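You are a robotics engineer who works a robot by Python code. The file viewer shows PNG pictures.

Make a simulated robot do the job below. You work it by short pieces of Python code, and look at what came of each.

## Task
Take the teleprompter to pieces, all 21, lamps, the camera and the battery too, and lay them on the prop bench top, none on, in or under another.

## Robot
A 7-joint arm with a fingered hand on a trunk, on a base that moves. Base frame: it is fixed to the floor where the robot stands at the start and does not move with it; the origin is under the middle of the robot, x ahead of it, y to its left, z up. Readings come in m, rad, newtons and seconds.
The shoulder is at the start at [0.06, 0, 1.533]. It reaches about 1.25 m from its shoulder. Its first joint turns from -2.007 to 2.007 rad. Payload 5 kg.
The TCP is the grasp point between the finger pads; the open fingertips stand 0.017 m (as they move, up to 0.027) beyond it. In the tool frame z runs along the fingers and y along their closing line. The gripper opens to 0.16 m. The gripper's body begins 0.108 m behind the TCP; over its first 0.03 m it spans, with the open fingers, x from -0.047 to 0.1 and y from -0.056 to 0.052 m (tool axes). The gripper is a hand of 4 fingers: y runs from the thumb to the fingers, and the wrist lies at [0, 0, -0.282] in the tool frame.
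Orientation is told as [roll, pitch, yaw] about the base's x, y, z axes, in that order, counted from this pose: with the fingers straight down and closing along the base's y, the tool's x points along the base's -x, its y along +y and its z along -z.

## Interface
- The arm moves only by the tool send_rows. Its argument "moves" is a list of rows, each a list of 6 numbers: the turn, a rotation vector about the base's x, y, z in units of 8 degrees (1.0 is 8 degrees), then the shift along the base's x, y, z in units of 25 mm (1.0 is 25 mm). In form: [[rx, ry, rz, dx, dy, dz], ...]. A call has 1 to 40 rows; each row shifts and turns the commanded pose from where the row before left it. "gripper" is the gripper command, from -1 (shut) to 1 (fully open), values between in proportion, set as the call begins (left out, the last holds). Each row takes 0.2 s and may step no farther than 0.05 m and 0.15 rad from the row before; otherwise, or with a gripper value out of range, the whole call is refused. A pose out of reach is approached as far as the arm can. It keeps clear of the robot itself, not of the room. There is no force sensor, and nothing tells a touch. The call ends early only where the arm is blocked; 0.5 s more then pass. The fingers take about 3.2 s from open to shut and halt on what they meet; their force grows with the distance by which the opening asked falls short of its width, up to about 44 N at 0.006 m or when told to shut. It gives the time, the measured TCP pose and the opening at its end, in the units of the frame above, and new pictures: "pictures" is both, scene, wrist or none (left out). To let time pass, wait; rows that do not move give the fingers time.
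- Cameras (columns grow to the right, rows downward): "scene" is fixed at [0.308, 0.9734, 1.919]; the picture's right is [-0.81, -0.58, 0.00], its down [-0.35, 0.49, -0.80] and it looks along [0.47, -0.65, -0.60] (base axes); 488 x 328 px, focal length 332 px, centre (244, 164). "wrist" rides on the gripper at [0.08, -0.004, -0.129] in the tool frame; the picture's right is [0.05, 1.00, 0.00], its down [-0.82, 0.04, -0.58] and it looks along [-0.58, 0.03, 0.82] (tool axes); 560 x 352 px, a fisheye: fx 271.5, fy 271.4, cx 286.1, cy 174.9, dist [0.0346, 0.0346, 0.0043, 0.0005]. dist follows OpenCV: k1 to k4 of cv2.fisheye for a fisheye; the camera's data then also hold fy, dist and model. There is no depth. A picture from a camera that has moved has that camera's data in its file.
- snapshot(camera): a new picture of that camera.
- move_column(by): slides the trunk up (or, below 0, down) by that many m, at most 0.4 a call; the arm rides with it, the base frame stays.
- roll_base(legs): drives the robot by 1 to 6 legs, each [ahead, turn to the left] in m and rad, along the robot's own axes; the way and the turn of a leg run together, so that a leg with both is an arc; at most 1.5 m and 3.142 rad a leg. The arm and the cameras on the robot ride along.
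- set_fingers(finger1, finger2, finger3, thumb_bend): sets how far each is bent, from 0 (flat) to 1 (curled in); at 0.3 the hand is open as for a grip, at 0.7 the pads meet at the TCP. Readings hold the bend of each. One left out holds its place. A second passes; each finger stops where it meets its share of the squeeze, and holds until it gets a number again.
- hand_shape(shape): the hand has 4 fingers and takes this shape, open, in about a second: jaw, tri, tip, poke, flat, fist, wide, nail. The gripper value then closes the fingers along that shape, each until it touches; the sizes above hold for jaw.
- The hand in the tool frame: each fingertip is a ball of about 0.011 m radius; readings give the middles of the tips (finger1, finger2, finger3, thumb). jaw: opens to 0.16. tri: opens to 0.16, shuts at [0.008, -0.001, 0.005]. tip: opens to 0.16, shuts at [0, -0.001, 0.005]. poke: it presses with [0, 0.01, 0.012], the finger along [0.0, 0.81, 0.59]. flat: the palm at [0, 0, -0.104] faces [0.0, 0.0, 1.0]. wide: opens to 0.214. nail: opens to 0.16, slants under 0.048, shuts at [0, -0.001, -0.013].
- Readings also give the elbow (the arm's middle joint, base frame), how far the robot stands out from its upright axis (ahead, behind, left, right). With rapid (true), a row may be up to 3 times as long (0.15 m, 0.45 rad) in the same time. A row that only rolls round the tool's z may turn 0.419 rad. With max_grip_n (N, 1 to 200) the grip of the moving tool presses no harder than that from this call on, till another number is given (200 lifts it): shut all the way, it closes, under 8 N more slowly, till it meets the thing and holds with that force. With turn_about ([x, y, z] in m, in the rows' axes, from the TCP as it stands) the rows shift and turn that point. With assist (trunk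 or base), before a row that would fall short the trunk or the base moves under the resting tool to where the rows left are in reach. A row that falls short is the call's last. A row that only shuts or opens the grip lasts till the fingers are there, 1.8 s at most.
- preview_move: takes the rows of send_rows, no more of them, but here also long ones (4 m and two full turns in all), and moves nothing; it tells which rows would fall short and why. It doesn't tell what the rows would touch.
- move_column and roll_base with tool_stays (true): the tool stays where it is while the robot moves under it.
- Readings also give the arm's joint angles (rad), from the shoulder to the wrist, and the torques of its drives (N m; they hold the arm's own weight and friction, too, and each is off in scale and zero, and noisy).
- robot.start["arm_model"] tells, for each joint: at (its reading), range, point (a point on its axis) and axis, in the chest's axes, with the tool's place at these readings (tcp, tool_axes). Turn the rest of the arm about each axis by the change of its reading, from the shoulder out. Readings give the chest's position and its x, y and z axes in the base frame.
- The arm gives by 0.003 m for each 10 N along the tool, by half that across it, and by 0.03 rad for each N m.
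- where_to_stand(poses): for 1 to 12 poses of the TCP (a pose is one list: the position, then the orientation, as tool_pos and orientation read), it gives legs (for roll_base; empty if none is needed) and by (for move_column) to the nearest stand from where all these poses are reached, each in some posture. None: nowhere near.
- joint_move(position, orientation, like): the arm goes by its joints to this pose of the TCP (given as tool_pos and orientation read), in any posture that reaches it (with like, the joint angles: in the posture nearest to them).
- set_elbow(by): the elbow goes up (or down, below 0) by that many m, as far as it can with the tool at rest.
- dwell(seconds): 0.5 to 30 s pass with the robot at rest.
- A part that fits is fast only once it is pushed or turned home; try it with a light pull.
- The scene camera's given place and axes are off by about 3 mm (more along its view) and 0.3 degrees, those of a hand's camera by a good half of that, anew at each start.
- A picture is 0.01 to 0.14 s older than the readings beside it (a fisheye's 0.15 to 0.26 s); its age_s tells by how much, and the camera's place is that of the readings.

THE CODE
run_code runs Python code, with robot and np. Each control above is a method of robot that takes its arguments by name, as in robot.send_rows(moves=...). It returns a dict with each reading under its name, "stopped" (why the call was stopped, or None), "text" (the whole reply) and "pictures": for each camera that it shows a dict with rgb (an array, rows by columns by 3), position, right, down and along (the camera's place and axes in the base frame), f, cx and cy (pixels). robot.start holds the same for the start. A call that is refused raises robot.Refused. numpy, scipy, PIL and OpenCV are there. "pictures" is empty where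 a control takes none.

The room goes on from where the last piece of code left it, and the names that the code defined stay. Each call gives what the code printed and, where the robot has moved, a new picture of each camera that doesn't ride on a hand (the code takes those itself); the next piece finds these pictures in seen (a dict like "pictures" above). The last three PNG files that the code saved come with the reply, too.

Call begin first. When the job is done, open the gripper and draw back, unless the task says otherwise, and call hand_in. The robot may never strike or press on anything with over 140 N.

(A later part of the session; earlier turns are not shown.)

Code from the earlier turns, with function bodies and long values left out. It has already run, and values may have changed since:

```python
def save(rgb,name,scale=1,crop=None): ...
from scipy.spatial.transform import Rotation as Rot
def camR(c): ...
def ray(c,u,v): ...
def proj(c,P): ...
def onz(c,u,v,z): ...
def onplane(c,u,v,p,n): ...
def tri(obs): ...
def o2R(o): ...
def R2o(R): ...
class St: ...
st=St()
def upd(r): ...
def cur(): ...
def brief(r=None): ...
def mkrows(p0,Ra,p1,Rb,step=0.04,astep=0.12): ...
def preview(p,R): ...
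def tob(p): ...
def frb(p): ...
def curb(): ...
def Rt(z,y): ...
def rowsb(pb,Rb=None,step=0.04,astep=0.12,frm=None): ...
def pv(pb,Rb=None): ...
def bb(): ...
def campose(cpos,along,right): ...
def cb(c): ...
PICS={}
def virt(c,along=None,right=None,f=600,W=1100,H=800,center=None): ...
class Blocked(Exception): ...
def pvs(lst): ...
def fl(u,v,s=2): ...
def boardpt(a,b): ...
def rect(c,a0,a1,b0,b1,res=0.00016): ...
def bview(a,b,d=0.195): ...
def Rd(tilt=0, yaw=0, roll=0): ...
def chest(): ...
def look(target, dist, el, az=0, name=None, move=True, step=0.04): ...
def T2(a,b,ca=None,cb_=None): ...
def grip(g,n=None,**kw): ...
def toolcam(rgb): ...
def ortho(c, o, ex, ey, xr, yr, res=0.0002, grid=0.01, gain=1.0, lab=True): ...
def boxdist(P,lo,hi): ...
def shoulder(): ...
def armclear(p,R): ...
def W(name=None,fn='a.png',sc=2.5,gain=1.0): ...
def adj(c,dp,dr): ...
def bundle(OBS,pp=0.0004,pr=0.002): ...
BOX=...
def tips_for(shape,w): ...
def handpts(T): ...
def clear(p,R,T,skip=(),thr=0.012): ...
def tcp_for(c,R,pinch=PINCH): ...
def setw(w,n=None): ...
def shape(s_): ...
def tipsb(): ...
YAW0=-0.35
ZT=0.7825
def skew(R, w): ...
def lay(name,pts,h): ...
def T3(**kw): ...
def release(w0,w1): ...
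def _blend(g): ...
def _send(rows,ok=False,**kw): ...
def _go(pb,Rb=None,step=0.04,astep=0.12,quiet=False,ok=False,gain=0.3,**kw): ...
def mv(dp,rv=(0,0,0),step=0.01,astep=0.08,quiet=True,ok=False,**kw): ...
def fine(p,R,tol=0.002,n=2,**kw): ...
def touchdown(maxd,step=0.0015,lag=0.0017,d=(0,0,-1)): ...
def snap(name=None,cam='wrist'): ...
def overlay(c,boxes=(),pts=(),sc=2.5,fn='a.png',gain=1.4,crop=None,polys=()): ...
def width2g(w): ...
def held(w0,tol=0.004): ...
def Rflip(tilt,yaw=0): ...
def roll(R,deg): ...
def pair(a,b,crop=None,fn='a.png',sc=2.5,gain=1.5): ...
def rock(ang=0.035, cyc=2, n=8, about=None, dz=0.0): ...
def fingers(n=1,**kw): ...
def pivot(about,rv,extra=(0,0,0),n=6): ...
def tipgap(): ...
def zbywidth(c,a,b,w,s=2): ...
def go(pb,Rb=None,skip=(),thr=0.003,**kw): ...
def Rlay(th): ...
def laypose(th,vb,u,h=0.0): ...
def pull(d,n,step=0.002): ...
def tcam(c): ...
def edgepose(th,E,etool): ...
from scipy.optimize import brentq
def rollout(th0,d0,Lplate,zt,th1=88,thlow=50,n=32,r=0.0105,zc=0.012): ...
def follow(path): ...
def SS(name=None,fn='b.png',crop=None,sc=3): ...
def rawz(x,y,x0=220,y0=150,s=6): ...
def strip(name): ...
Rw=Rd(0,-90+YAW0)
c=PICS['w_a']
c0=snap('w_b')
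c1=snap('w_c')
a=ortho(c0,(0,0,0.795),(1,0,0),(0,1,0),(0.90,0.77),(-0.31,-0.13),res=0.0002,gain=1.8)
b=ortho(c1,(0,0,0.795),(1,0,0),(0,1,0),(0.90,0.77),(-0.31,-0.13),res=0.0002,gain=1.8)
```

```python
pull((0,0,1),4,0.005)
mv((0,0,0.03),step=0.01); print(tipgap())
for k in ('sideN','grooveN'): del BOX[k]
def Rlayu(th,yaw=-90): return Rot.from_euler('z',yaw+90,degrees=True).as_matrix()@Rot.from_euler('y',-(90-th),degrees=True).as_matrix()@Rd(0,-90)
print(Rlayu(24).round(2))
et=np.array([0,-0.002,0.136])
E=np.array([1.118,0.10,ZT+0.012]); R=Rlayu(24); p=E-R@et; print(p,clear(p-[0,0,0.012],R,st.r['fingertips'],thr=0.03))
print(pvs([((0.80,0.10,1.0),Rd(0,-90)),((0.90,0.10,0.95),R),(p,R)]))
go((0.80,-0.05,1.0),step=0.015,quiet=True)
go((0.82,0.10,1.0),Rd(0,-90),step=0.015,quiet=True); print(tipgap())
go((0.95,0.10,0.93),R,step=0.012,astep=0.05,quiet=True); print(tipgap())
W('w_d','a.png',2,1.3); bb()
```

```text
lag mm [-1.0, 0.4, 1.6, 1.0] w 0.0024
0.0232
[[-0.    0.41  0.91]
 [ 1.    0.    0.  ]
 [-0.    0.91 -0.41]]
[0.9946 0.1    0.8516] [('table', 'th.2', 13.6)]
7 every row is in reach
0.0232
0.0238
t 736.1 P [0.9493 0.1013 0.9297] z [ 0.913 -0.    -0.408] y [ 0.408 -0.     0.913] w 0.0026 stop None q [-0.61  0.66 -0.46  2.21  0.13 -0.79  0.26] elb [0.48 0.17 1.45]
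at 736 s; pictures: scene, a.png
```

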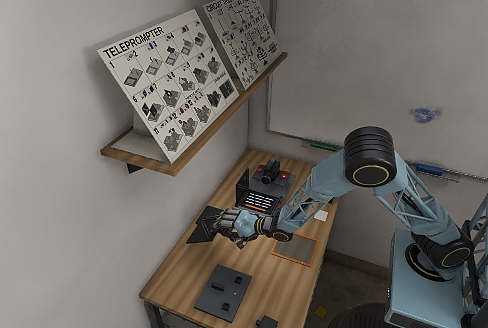

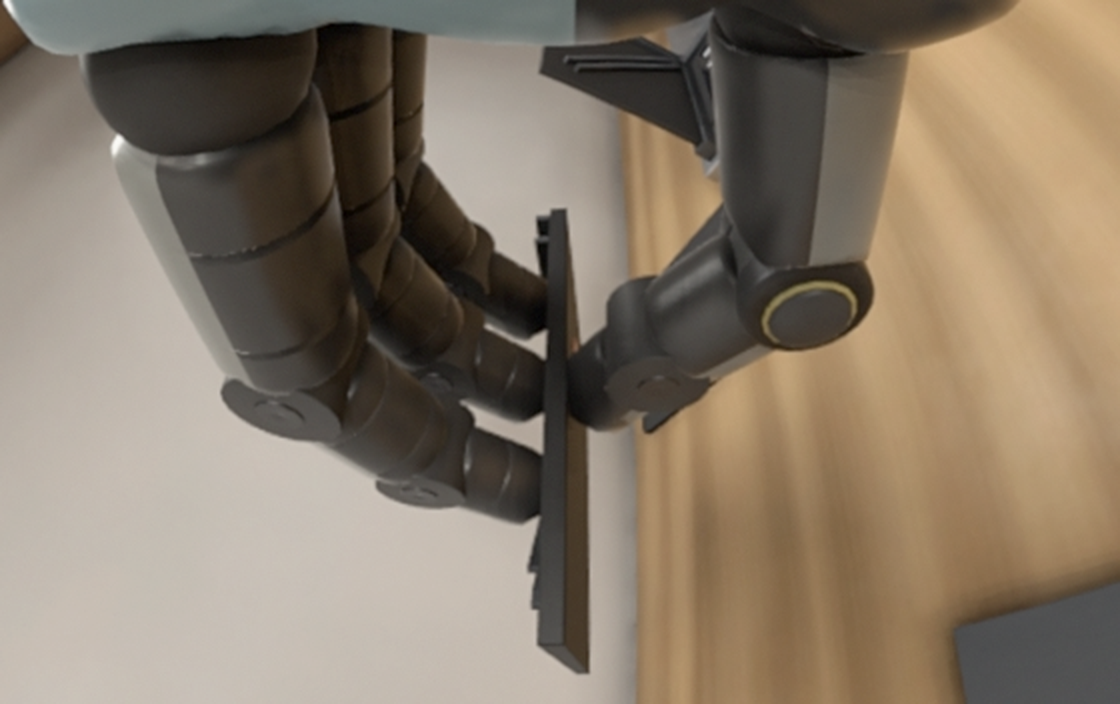

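```python
tc=tcam(PICS['w_d'])
e1=onplane(tc,*fl(589,673),(0,0,0.134),(0,0,1)); e2=onplane(tc,*fl(564,644),(0,0,-0.004),(0,0,1)); e3=onplane(tc,*fl(566,209),(0,0,-0.004),(0,0,1))
print(e1,e2,e3)
et=np.array([0,e1[1],0.134]); R=Rlayu(22)
E=np.array([1.116,0.10,ZT+0.006]); p=E-R@et; print(p,clear(p-[0,0,0.014],R,st.r['fingertips'],thr=0.03))
go(p+[0,0,0.03],R,step=0.01,quiet=True); go(p,R,step=0.006,quiet=True)
def strip2(name):
    c=snap(name); a=np.rot90(c['rgb'],2); return (255*(a[230:352,260:320]/255.)**(1/1.5)).astype(np.uint8)
ims=[strip2('w_e0')]
for i in range(4):
    mv((0,0,-0.003),step=0.003); ims.append(strip2('w_e%d'%(i+1))); print(curb()[0],st.cmd[0],tipgap())
save(np.hstack(ims),'a.png',5)
```

```text
[ 0.0727 -0.0221  0.134 ] [ 0.0718 -0.0067 -0.004 ] [-0.0675 -0.0028 -0.004 ]
[1.     0.1    0.8592] [('table', 'th.2', 16.2)]
[0.9997 0.1003 0.8567] [1.0002 0.1002 0.856 ] 0.0241
[1.0006 0.1014 0.8523] [1.0002 0.1002 0.853 ] 0.0241
[0.9998 0.1021 0.8505] [1.0002 0.1002 0.85  ] 0.0241
[1.0008 0.1006 0.8466] [1.0002 0.1002 0.847 ] 0.023899999999999998
at 744 s; pictures: scene, a.png
```

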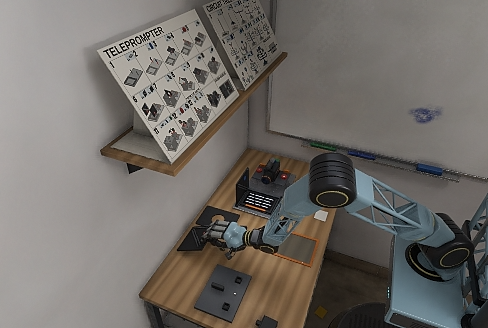

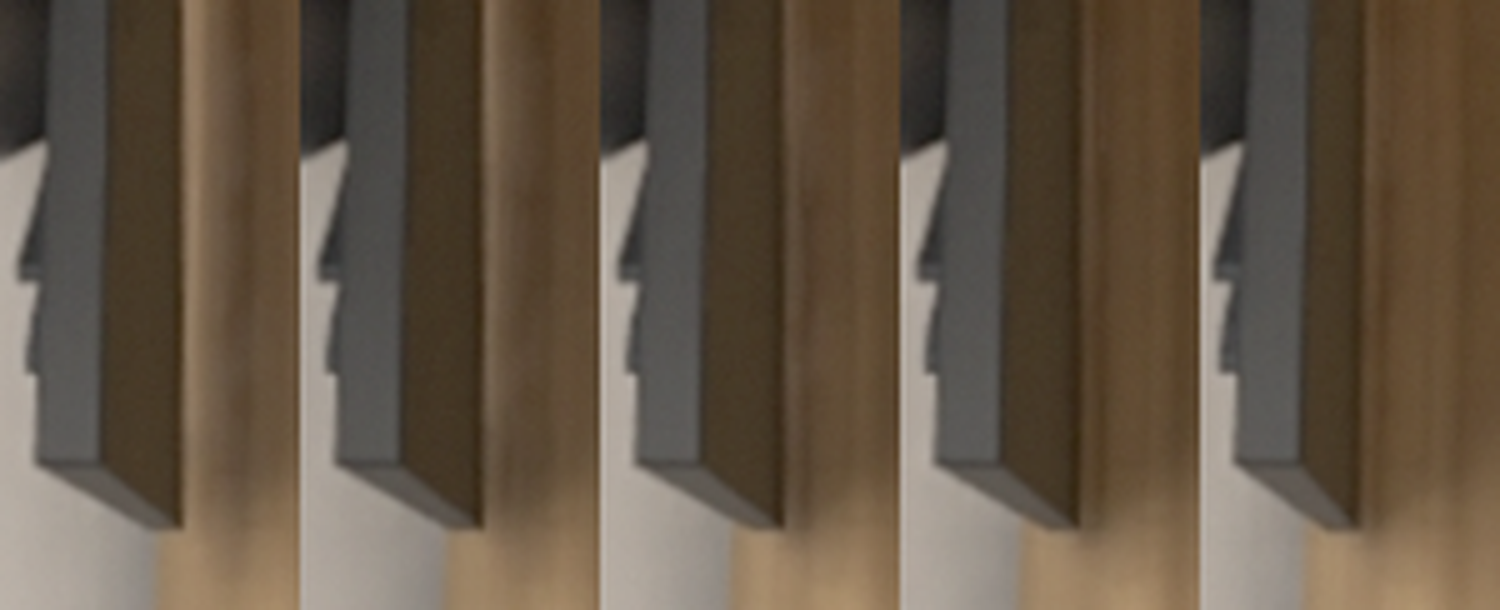

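```python
mv((0,0,-0.005),step=0.0025)
fingers(finger1=0.62,finger2=0.62,finger3=0.62)
fingers(3,finger1=0.0,finger2=0.0,finger3=0.0)
W('w_f','a.png',2,1.3)
def rollout2(dirh,th0,d0,Lplate,zt,sup=(3,),th1=88,thlow=50,n=32,r=0.0125,zc=0.014,extra=0.004):
    dirh=np.array(dirh,float); ax=np.cross([0,0,1.],dirh)
    p0,R0_=st.cmd; Ct=np.mean(np.array(st.r['fingertips'])[list(sup)],0); C0=p0+R0_@Ct
    al0=brentq(lambda a:d0*np.sin(a)-r*np.cos(a)-(C0[2]-zt),0,1); s0=d0*np.cos(al0)+r*np.sin(al0)
    out=[]
    for i,th in enumerate(np.linspace(th0,th1,n+1)[1:]):
        cz=C0[2]+(zt+zc-C0[2])*min(1,(th-th0)/(thlow-th0)); al=al0
        for _ in range(20):
            d=d0+r*(np.radians(th-th0)+al0-al); b=max(0,(d-Lplate)/r); d=min(d,Lplate)
            al=brentq(lambda a:d*np.sin(a)-r*np.cos(a+b)-(cz-zt),0,1)
        s_=d*np.cos(al)+r*np.sin(al+b)+extra*max(0,(i+1-n/2)/(n/2))
        C=C0-dirh*(s_-s0); C[2]=cz; R=Rot.from_rotvec(ax*np.radians(th-th0)).as_matrix()@R0_
        out.append((C-R@Ct,R,th,np.degrees(al),np.degrees(al+b)))
    return out
path=rollout2((1,0,0),22,0.131,0.139,0.7812)
for x in path[::4]+[path[-1]]: print(np.round(x[0],4),np.round(x[2:],1),clear(x[0],x[1],st.r['fingertips'],thr=0.012),armclear(x[0],x[1]))
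print(pvs([(x[0],x[1]) for x in path[3::4]]))
```

```text
[0.63, 0.63, 0.63, 0.68] [[0.0293, 0.0234, 0.0055], [-0.0001, 0.0245, 0.0047], [-0.0307, 0.0253, 0.0059], [-0.0005, -0.0164, 0.0038]]
[0.04, 0.03, 0.06, 0.69] [[0.0301, 0.1219, -0.0129], [-0.0001, 0.1242, -0.0136], [-0.0303, 0.1202, -0.012], [0.0004, -0.0156, 0.0048]]
[0.9992 0.1002 0.8397] [24.1 24.  24. ] [] (0.246, 0.098)
[0.996  0.1002 0.8302] [32.3 19.6 19.6] [] (0.243, 0.085)
[0.9935 0.1002 0.8205] [40.6 15.4 15.4] [('table', 'th.0', 12.0)] (0.235, 0.071)
[0.9916 0.1002 0.8104] [48.8 11.3 15.4] [('table', 'th.0', 3.0)] (0.222, 0.059)
[0.9912 0.1002 0.8077] [57.1 10.6 23.6] [('table', 'th.0', 1.7)] (0.204, 0.046)
[0.9901 0.1002 0.8061] [65.3 10.2 31.9] [('table', 'th.0', 1.7)] (0.186, 0.037)
[0.9889 0.1002 0.8042] [73.6  9.8 40.1] [('table', 'th.0', 1.7)] (0.168, 0.029)
[0.9876 0.1002 0.8022] [81.8  9.2 48.4] [('table', 'th.0', 1.7)] (0.155, 0.025)
[0.9865 0.1002 0.8005] [88.   8.8 54.5] [('table', 'th.0', 1.7)] (0.148, 0.023)
8 every row is in reach
at 750 s; pictures: scene, a.png
```

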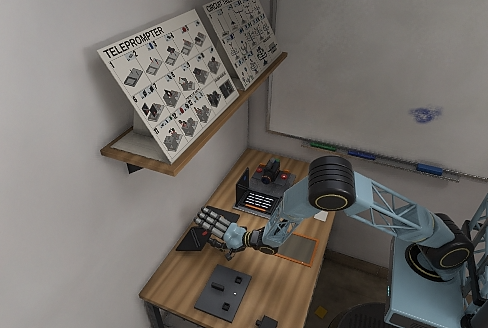

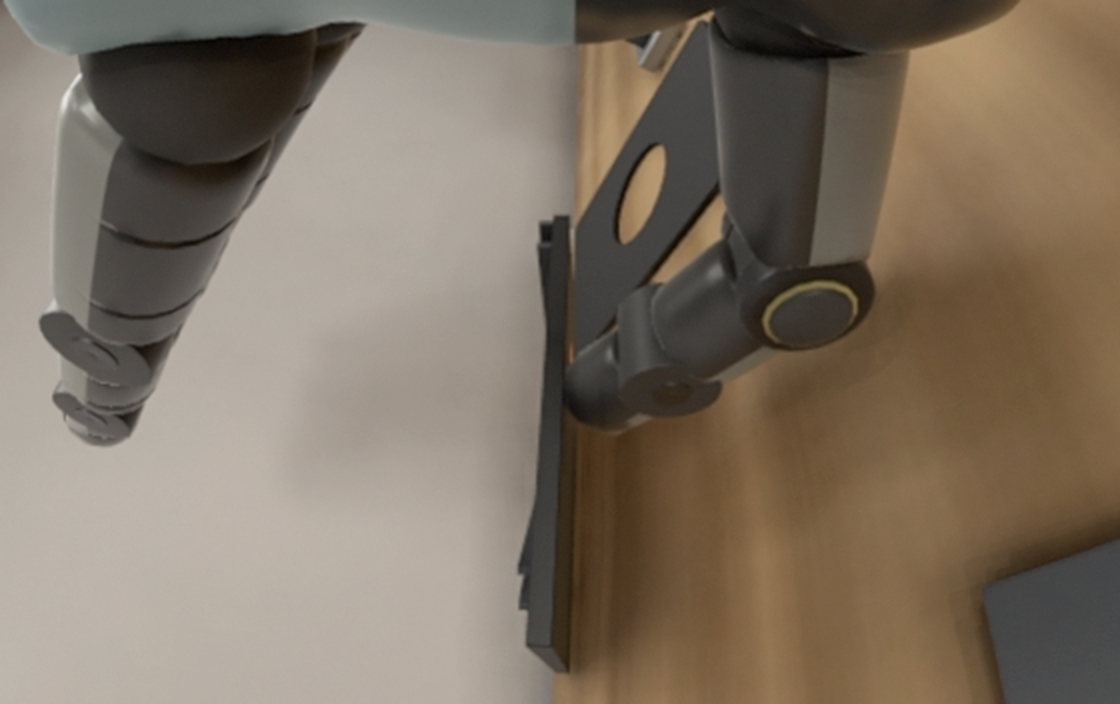

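```python
follow(path[:16]); W('w_g','a.png',2,1.3)
follow(path[16:]); W('w_h','b.png',2,1.3); bb()
```

```text
t 758.8 P [0.9869 0.0991 0.8005] z [ 0.036  0.005 -0.999] y [ 0.999 -0.002  0.036] w 0.1314 stop None q [-0.06  0.9   0.11  1.41 -0.12  0.8   0.22] elb [0.61 0.02 1.36]
at 759 s; pictures: scene, a.png, b.png
```

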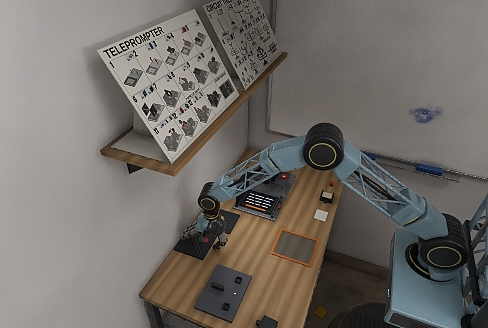

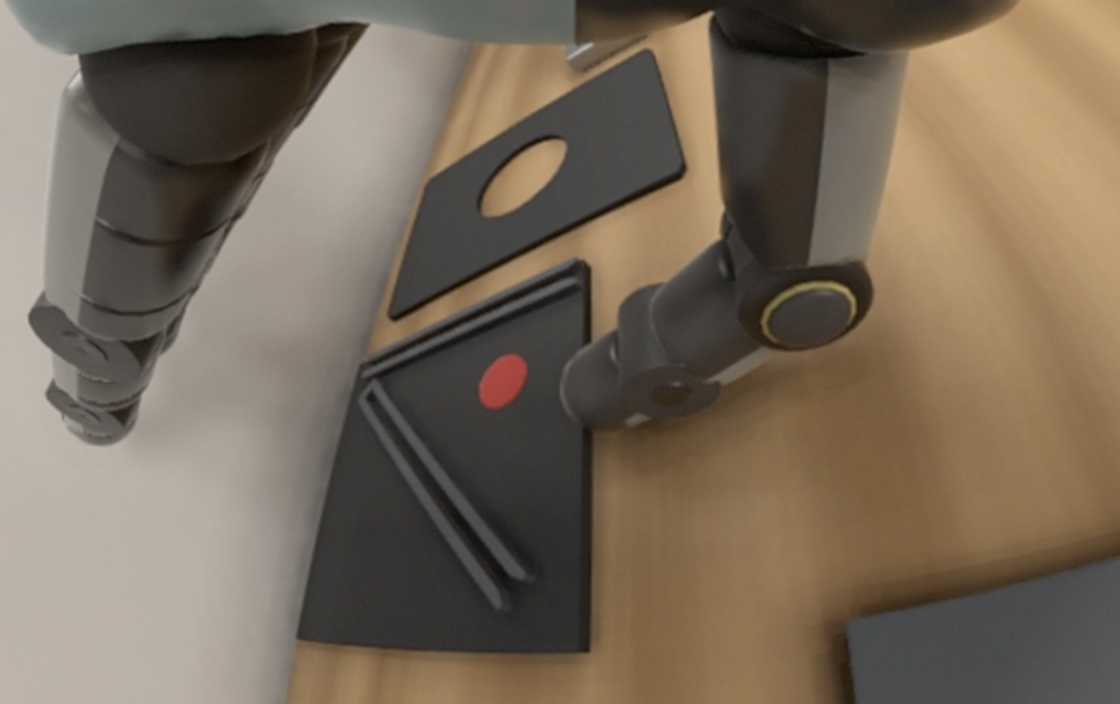

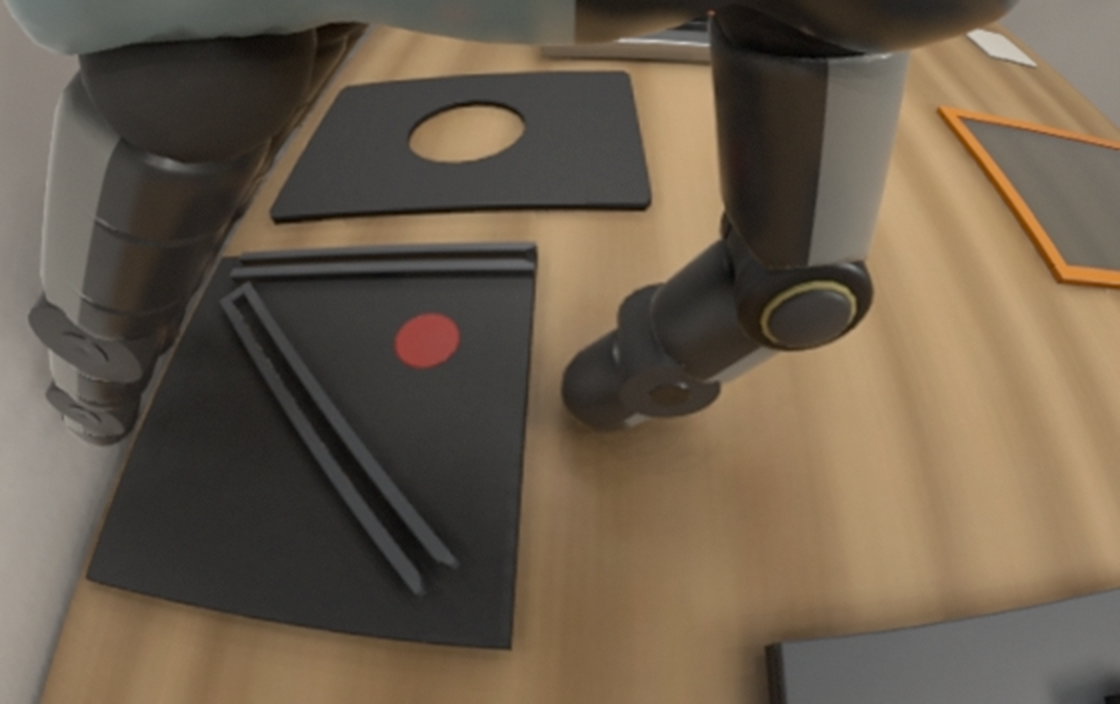

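```python
c=PICS['w_h']
pts=[onz(c,*fl(*q),0.7865) for q in [(536,252),(512,648),(87,578),(221,257)]]; print(np.round(pts,4))
lay('sideN_',pts,0.011)
mv((-0.008,0,0.01),step=0.005); mv((-0.02,0,0.08),step=0.02)
go((0.80,0.0,0.98),Rd(0,-45),quiet=True)
shape('jaw')
c=look((0.897,-0.39,0.90),0.27,35,0,'m_a',move=False)
```

```text
[[0.9961 0.0325 0.7865]
 [0.994  0.1689 0.7865]
 [1.1326 0.17   0.7865]
 [1.1355 0.0303 0.7865]]
sideN_ [[0.994, 0.03, 0.782], [1.136, 0.17, 0.794]]
P [ 0.796 -0.389  0.962] wrist [ 0.701 -0.389  1.227] tips [[0.774, -0.295, 0.948], [0.802, -0.296, 0.959], [0.83, -0.3, 0.967], [0.796, -0.425, 0.957]]
at 764 s; pictures: scene
```

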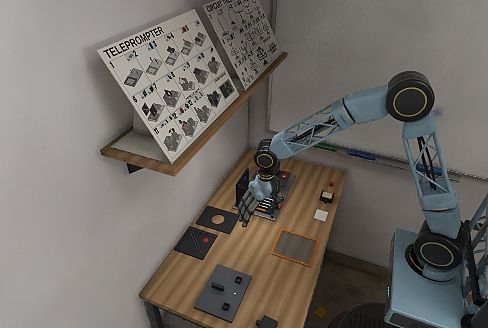

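```python
setw(0.16)
p,R=look((0.89,-0.20,0.80),0.25,35,-75,move=False); print(clear(p,R,st.r['fingertips'],thr=0.03))
go(p+[0,0,0.04],R,quiet=True); go(p,R,quiet=True); c=W('t_a','a.png',2.5,1.6)
p,R=look((0.86,-0.24,0.80),0.25,35,-10,move=False); print(clear(p,R,st.r['fingertips'],thr=0.03))
go(st.cmd[0]+[0,0,0.04],quiet=True); go(p+[0,0,0.04],R,quiet=True); go(p,R,quiet=True); c=W('t_b','b.png',2.5,1.6)
```

```text
P [ 0.869 -0.118  0.85 ] wrist [ 0.844 -0.026  1.116] tips [[0.953, -0.073, 0.837], [0.958, -0.1, 0.846], [0.964, -0.128, 0.856], [0.778, -0.139, 0.845]]
[('sideF', 'f3.0', 24.4)]
P [ 0.777 -0.224  0.85 ] wrist [ 0.683 -0.208  1.116] tips [[0.771, -0.13, 0.837], [0.798, -0.136, 0.846], [0.826, -0.142, 0.856], [0.758, -0.315, 0.845]]
[]
at 775 s; pictures: scene, a.png, b.png
```

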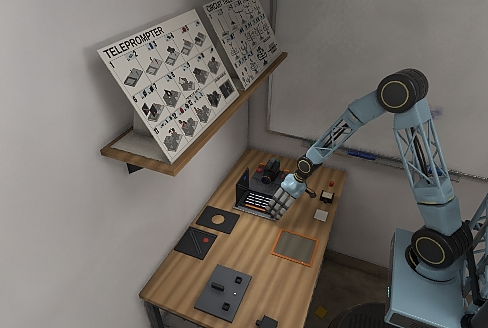

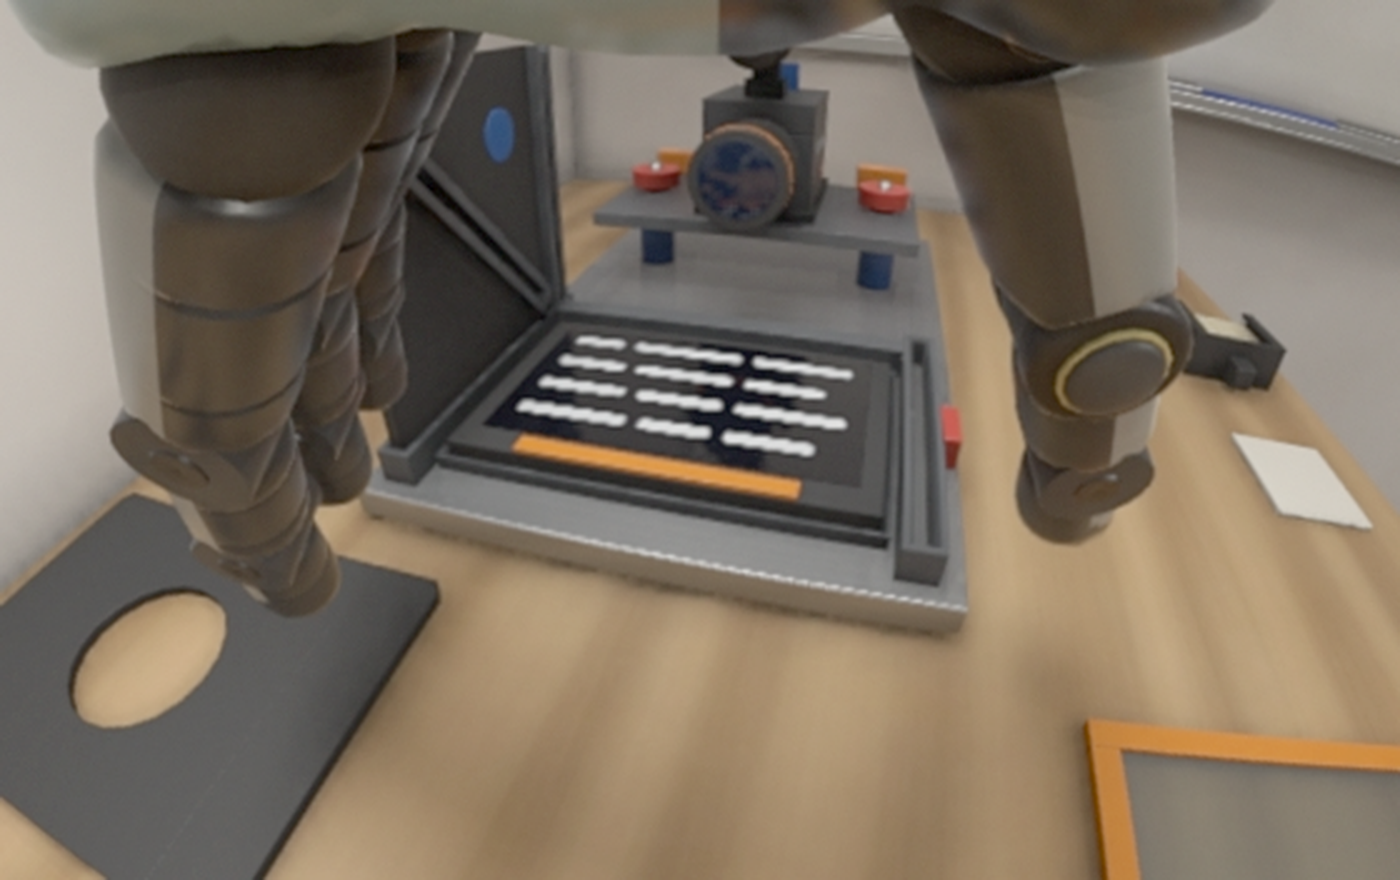

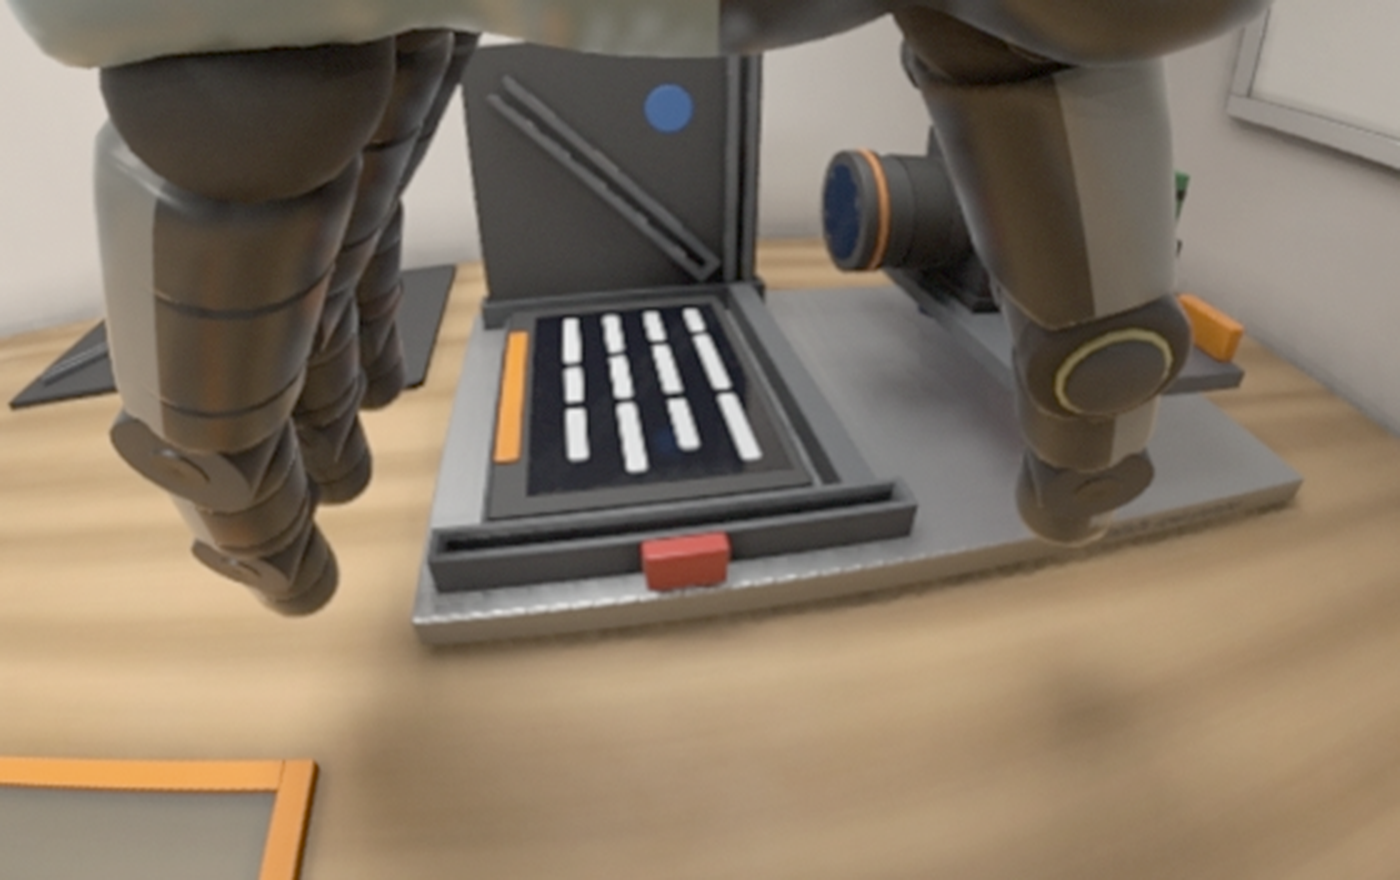

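```python
ca,cb_=PICS['t_a'],PICS['t_b']
a=np.rot90(ca['rgb'],2); b=np.rot90(cb_['rgb'],2)
gm=lambda a,g=1.9:(255*(a/255.)**(1/g)).astype(np.uint8)
save(gm(a[120:260,280:400]),'a.png',9)
save(gm(b[150:260,160:380]),'b.png',6.5)
```

```text
at 775 s; pictures: a.png, b.png
```

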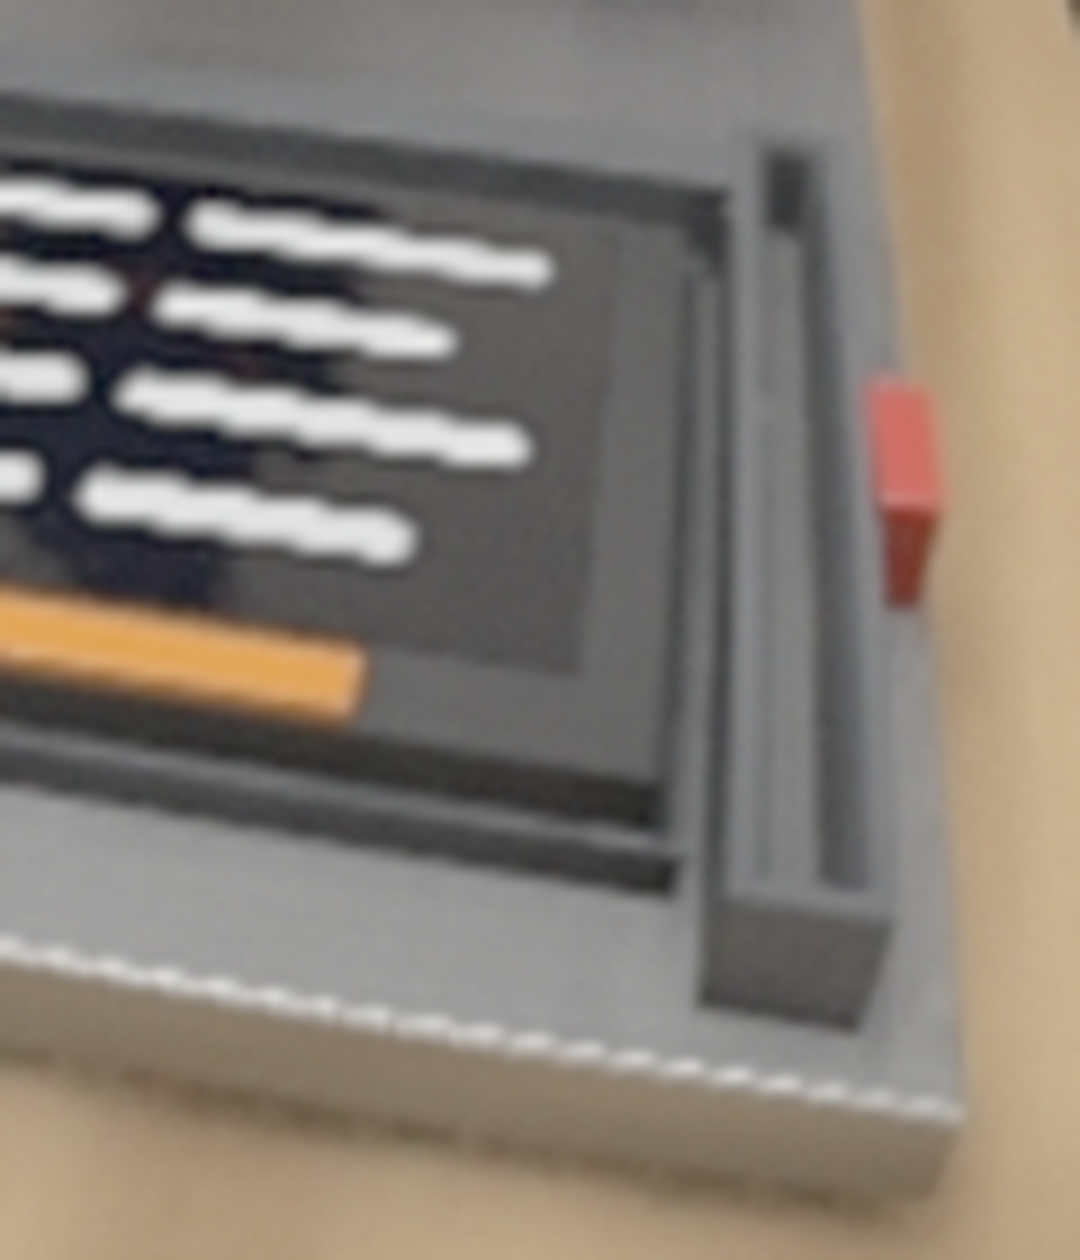

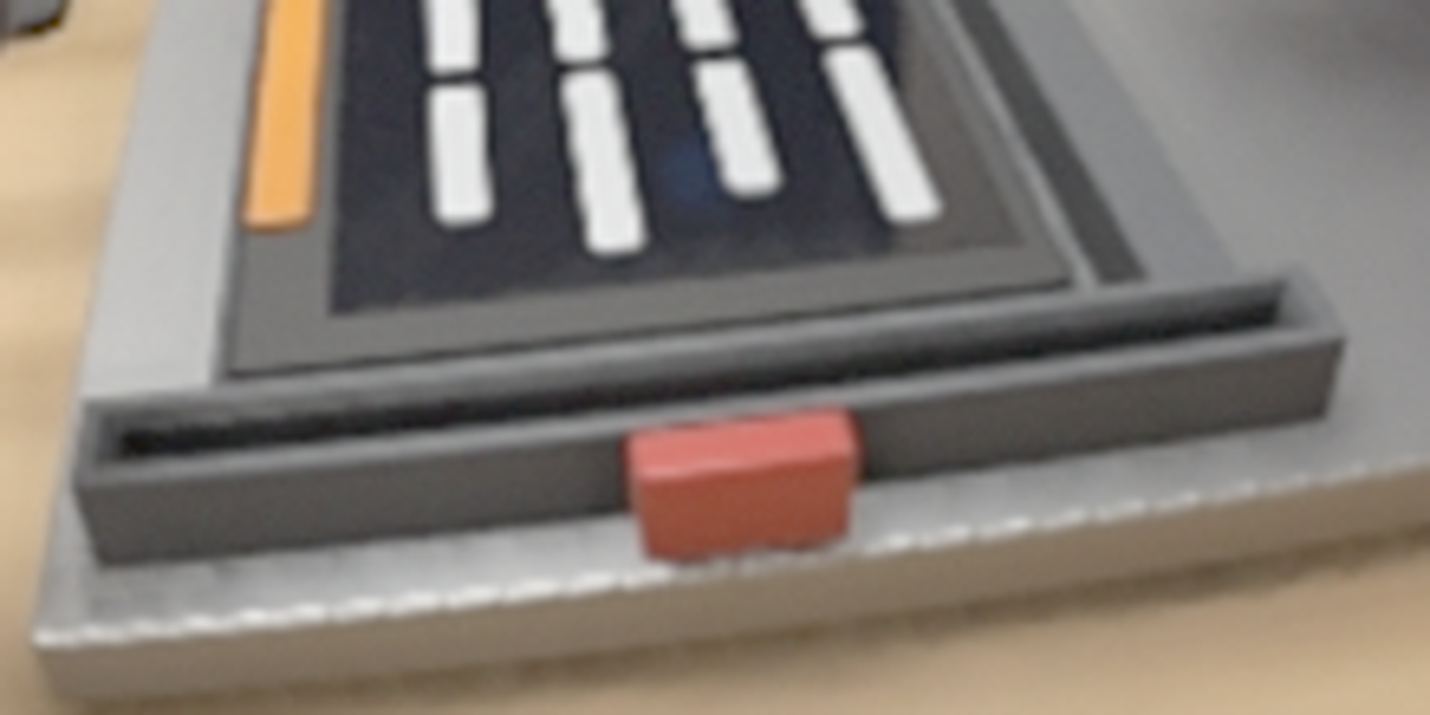

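```python
A_=lambda x,y:(ca,559.5-(280+x/9),351.5-(120+y/9)); B_=lambda x,y:(cb_,559.5-(160+x/6.5),351.5-(150+y/6.5))
for nm,qa,qb in [('tab FN',(657,785),(234,372)),('tab BN',(683,232),(1070,277)),('slot top',(892,917),(75,484)),('slot bot',(860,1030),(97,563)),('base top',(963,1113),(35,637)),('base bot',(935,1195),(55,700)),('or F',(352,712),(245,218)),('or B',(367,652),(313,215)),('scr',(580,675),(332,314)),('slot back top',(835,140),(1345,335))]:
    p,e=tri([A_(*qa),B_(*qb)]); print(nm,p.round(4),np.round(e,2))
go(st.cmd[0]+[0,0,0.13],quiet=True)
go((0.93,-0.2,1.0),Rw,quiet=True); setw(0.03)
fine(np.array((0.988,-0.2285,0.965)),Rw); print(armclear(*st.cmd))
c=snap('f_a')
a=ortho(c,(0,0,0.935),(1,0,0),(0,1,0),(1.02,0.96),(-0.31,-0.14),res=0.0002,gain=1.8)
b=ortho(c,(0,0,0.803),(1,0,0),(0,1,0),(1.02,0.80),(-0.31,-0.14),res=0.0002,gain=1.8)
save(np.hstack([a,b]),'a.png',1)
```

```text
tab FN [ 0.8193 -0.1694  0.8052] [0. 0.]
tab BN [ 0.8185 -0.2727  0.806 ] [0. 0.]
slot top [ 0.7994 -0.153   0.8085] [0. 0.]
slot bot [ 0.7992 -0.1524  0.796 ] [0. 0.]
base top [ 0.7899 -0.1457  0.7946] [0. 0.]
base bot [ 0.7894 -0.1454  0.7842] [0. 0.]
or F [ 0.847  -0.1698  0.8078] [0. 0.]
or B [ 0.8467 -0.1789  0.8075] [0. 0.]
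scr [ 0.8271 -0.1816  0.8065] [0. 0.]
slot back top [ 0.7986 -0.3013  0.8081] [0. 0.]
t 783.4 P [ 0.9873 -0.2298  0.9651] z [-0.005  0.003 -1.   ] y [ 1.    -0.005 -0.005] w 0.0305 stop None q [ 0.22  0.8  -0.12  1.21  0.1   1.14 -0.33] elb [ 0.57 -0.09  1.4 ]
(0.05, 0.077)
at 784 s; pictures: scene, a.png
```

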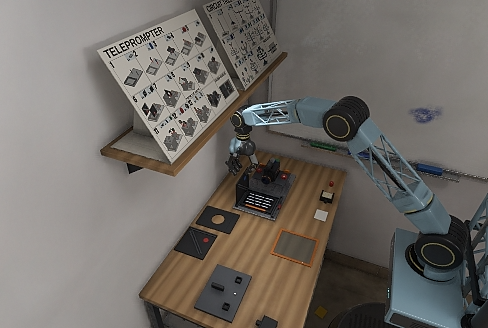

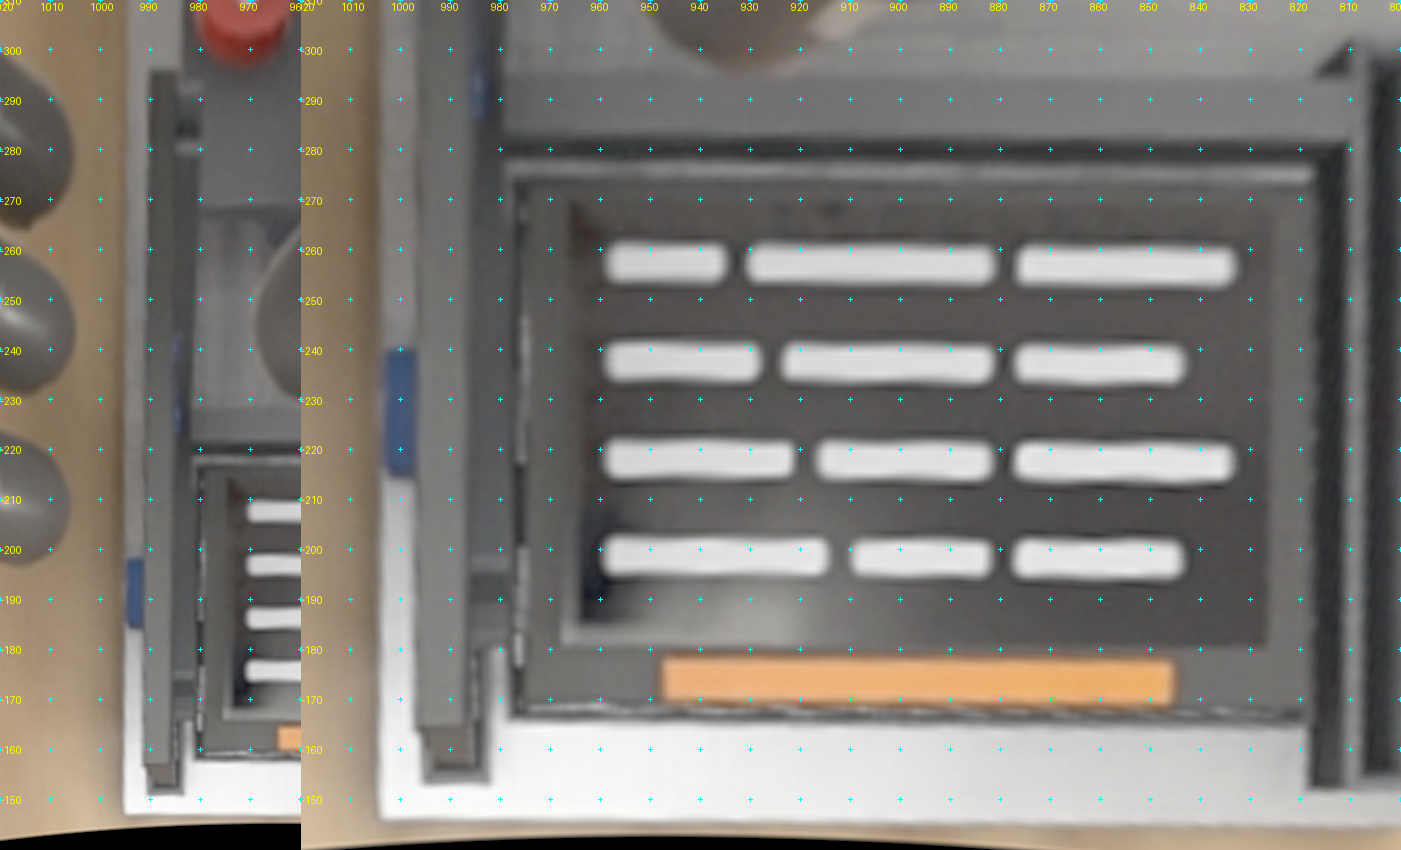

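```python
BOX['sideF']=((0.985,-0.296,0.795),(0.991,-0.157,0.935)); BOX['grooveF']=((0.980,-0.294,0.8),(0.985,-0.279,0.935))
setw(0.022)
fine(np.array((0.9888,-0.2268,0.9315)),Rw,step=0.008)
setw(0,22); print(st.r['gripper_width'],tipgap(),st.r['fingertips']); bb()
c0=snap('f_b'); g0=tipgap()
pull((0,0,1),5,0.002)
c1=snap('f_c'); print(tipgap())
a=ortho(c0,(0,0,0.795),(1,0,0),(0,1,0),(1.03,0.90),(-0.31,-0.13),res=0.0002,gain=1.8)
b=ortho(c1,(0,0,0.795),(1,0,0),(0,1,0),(1.03,0.90),(-0.31,-0.13),res=0.0002,gain=1.8)
save(np.hstack([a,b]),'a.png',1)
```

```text
t 787.0 P [ 0.9896 -0.2256  0.9318] z [-0.001  0.    -1.   ] y [ 1.    -0.006 -0.001] w 0.0212 stop None q [ 0.21  0.82 -0.12  1.24  0.1   1.09 -0.32] elb [ 0.58 -0.09  1.39]
0.0014 0.0242 [[0.0294, 0.01, 0.0059], [0.0002, 0.0095, 0.0057], [-0.0302, 0.01, 0.0062], [0.001, -0.0147, 0.0038]]
t 788.9 P [ 0.9898 -0.2258  0.9314] z [ 0.001 -0.    -1.   ] y [ 1.    -0.006  0.001] w 0.0014 stop None q [ 0.21  0.82 -0.12  1.24  0.1   1.08 -0.32] elb [ 0.58 -0.09  1.39]
lag mm [0.8, -0.1, -0.0, -0.3, 1.5] w 0.0014
0.0242
at 793 s; pictures: scene, a.png
```

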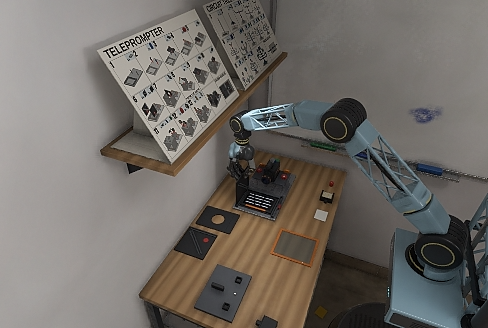

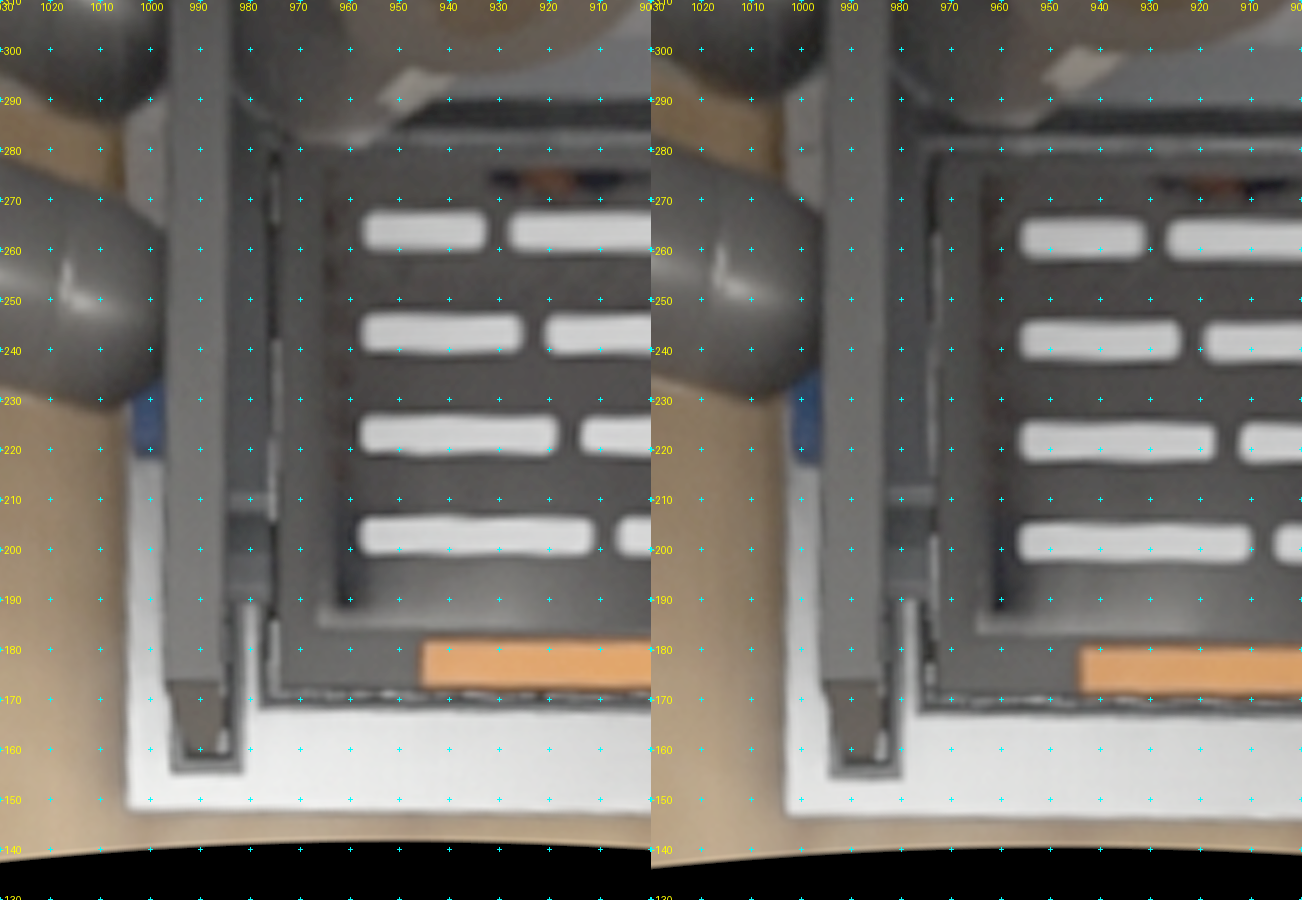

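```python
pull((0,0,1),5,0.005); print(tipgap(),armclear(*st.cmd))
for k in ('sideF','grooveF'): del BOX[k]
go((0.985,-0.06,0.968),step=0.012,quiet=True)
go((0.80,0.05,0.975),step=0.015,quiet=True)
go((0.66,0.12,1.0),Rd(0,0),step=0.015,astep=0.06,quiet=True); print(tipgap())
R=Rlay(22)
print(pvs([((0.655,0.19,0.92),R),((0.655,0.185,0.84),R)]))
go((0.655,0.185,0.92),R,step=0.012,astep=0.05,quiet=True); print(tipgap())
W('f_d','a.png',2,1.3); bb()
```

```text
lag mm [-0.8, 0.5, 0.5, -0.9, -0.6] w 0.0009
0.0245 (0.049, 0.076)
0.0245
4 every row is in reach
0.0245
t 813.6 P [0.6555 0.1853 0.9203] z [-0.002 -0.925 -0.38 ] y [-0.003  0.38  -0.925] w 0.0008 stop None q [-0.62  0.79  0.2   1.85 -0.8   1.64 -0.27] elb [0.5  0.23 1.41]
at 814 s; pictures: scene, a.png
```

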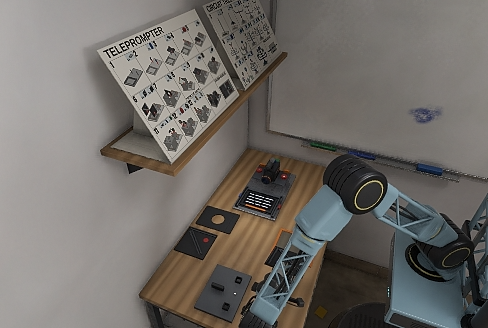

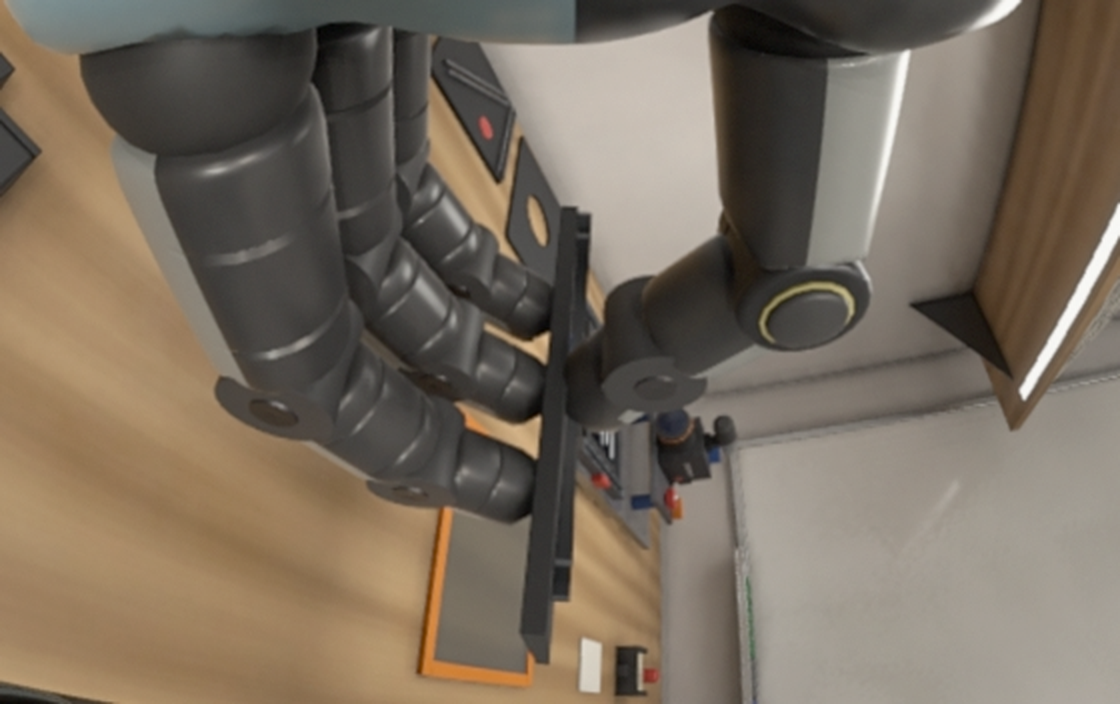

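```python
tc=tcam(PICS['f_d'])
e1=onplane(tc,*fl(536,662),(0,0,0.134),(0,0,1)); e2=onplane(tc,*fl(522,634),(0,0,-0.004),(0,0,1)); e3=onplane(tc,*fl(561,207),(0,0,-0.004),(0,0,1))
print(e1,e2,e3)
tw=np.arctan2(e2[1]-e3[1],e2[0]-e3[0]); print(np.degrees(tw))
R=roll(Rlay(23),-np.degrees(tw)); print((R@(e2-e3)).round(4))
et=np.array([0,e1[1]-np.tan(tw)*e1[0],0.134]); print(et)
E=np.array([0.655,0.062,ZT+0.005]); p=E-R@et; print(p,clear(p-[0,0,0.012],R,st.r['fingertips'],thr=0.03))
go(p+[0,0,0.03],R,step=0.01,quiet=True); go(p,R,step=0.006,quiet=True)
def strip2(name):
    c=snap(name); a=np.rot90(c['rgb'],2); return (255*(a[230:352,240:300]/255.)**(1/1.5)).astype(np.uint8)
ims=[strip2('f_e0')]
for i in range(3):
    mv((0,0,-0.003),step=0.003); ims.append(strip2('f_e%d'%(i+1))); print(curb()[0],st.cmd[0],tipgap())
save(np.hstack(ims),'a.png',5)
```

```text
[0.0686 0.002  0.134 ] [ 0.0701  0.0025 -0.004 ] [-0.0685 -0.001  -0.004 ]
1.4287869550877874
[-0.1386 -0.     -0.    ]
[0.     0.0003 0.134 ]
[0.655  0.1852 0.8401] [('lampN_', 'palm', 8.2), ('table', 'f3.2', 12.4)]
[0.6551 0.1861 0.8373] [0.6551 0.1855 0.8373] 0.0245
[0.6548 0.1844 0.8349] [0.6551 0.1855 0.8343] 0.0245
[0.6546 0.1842 0.831 ] [0.6551 0.1855 0.8313] 0.0245
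at 820 s; pictures: scene, a.png
```

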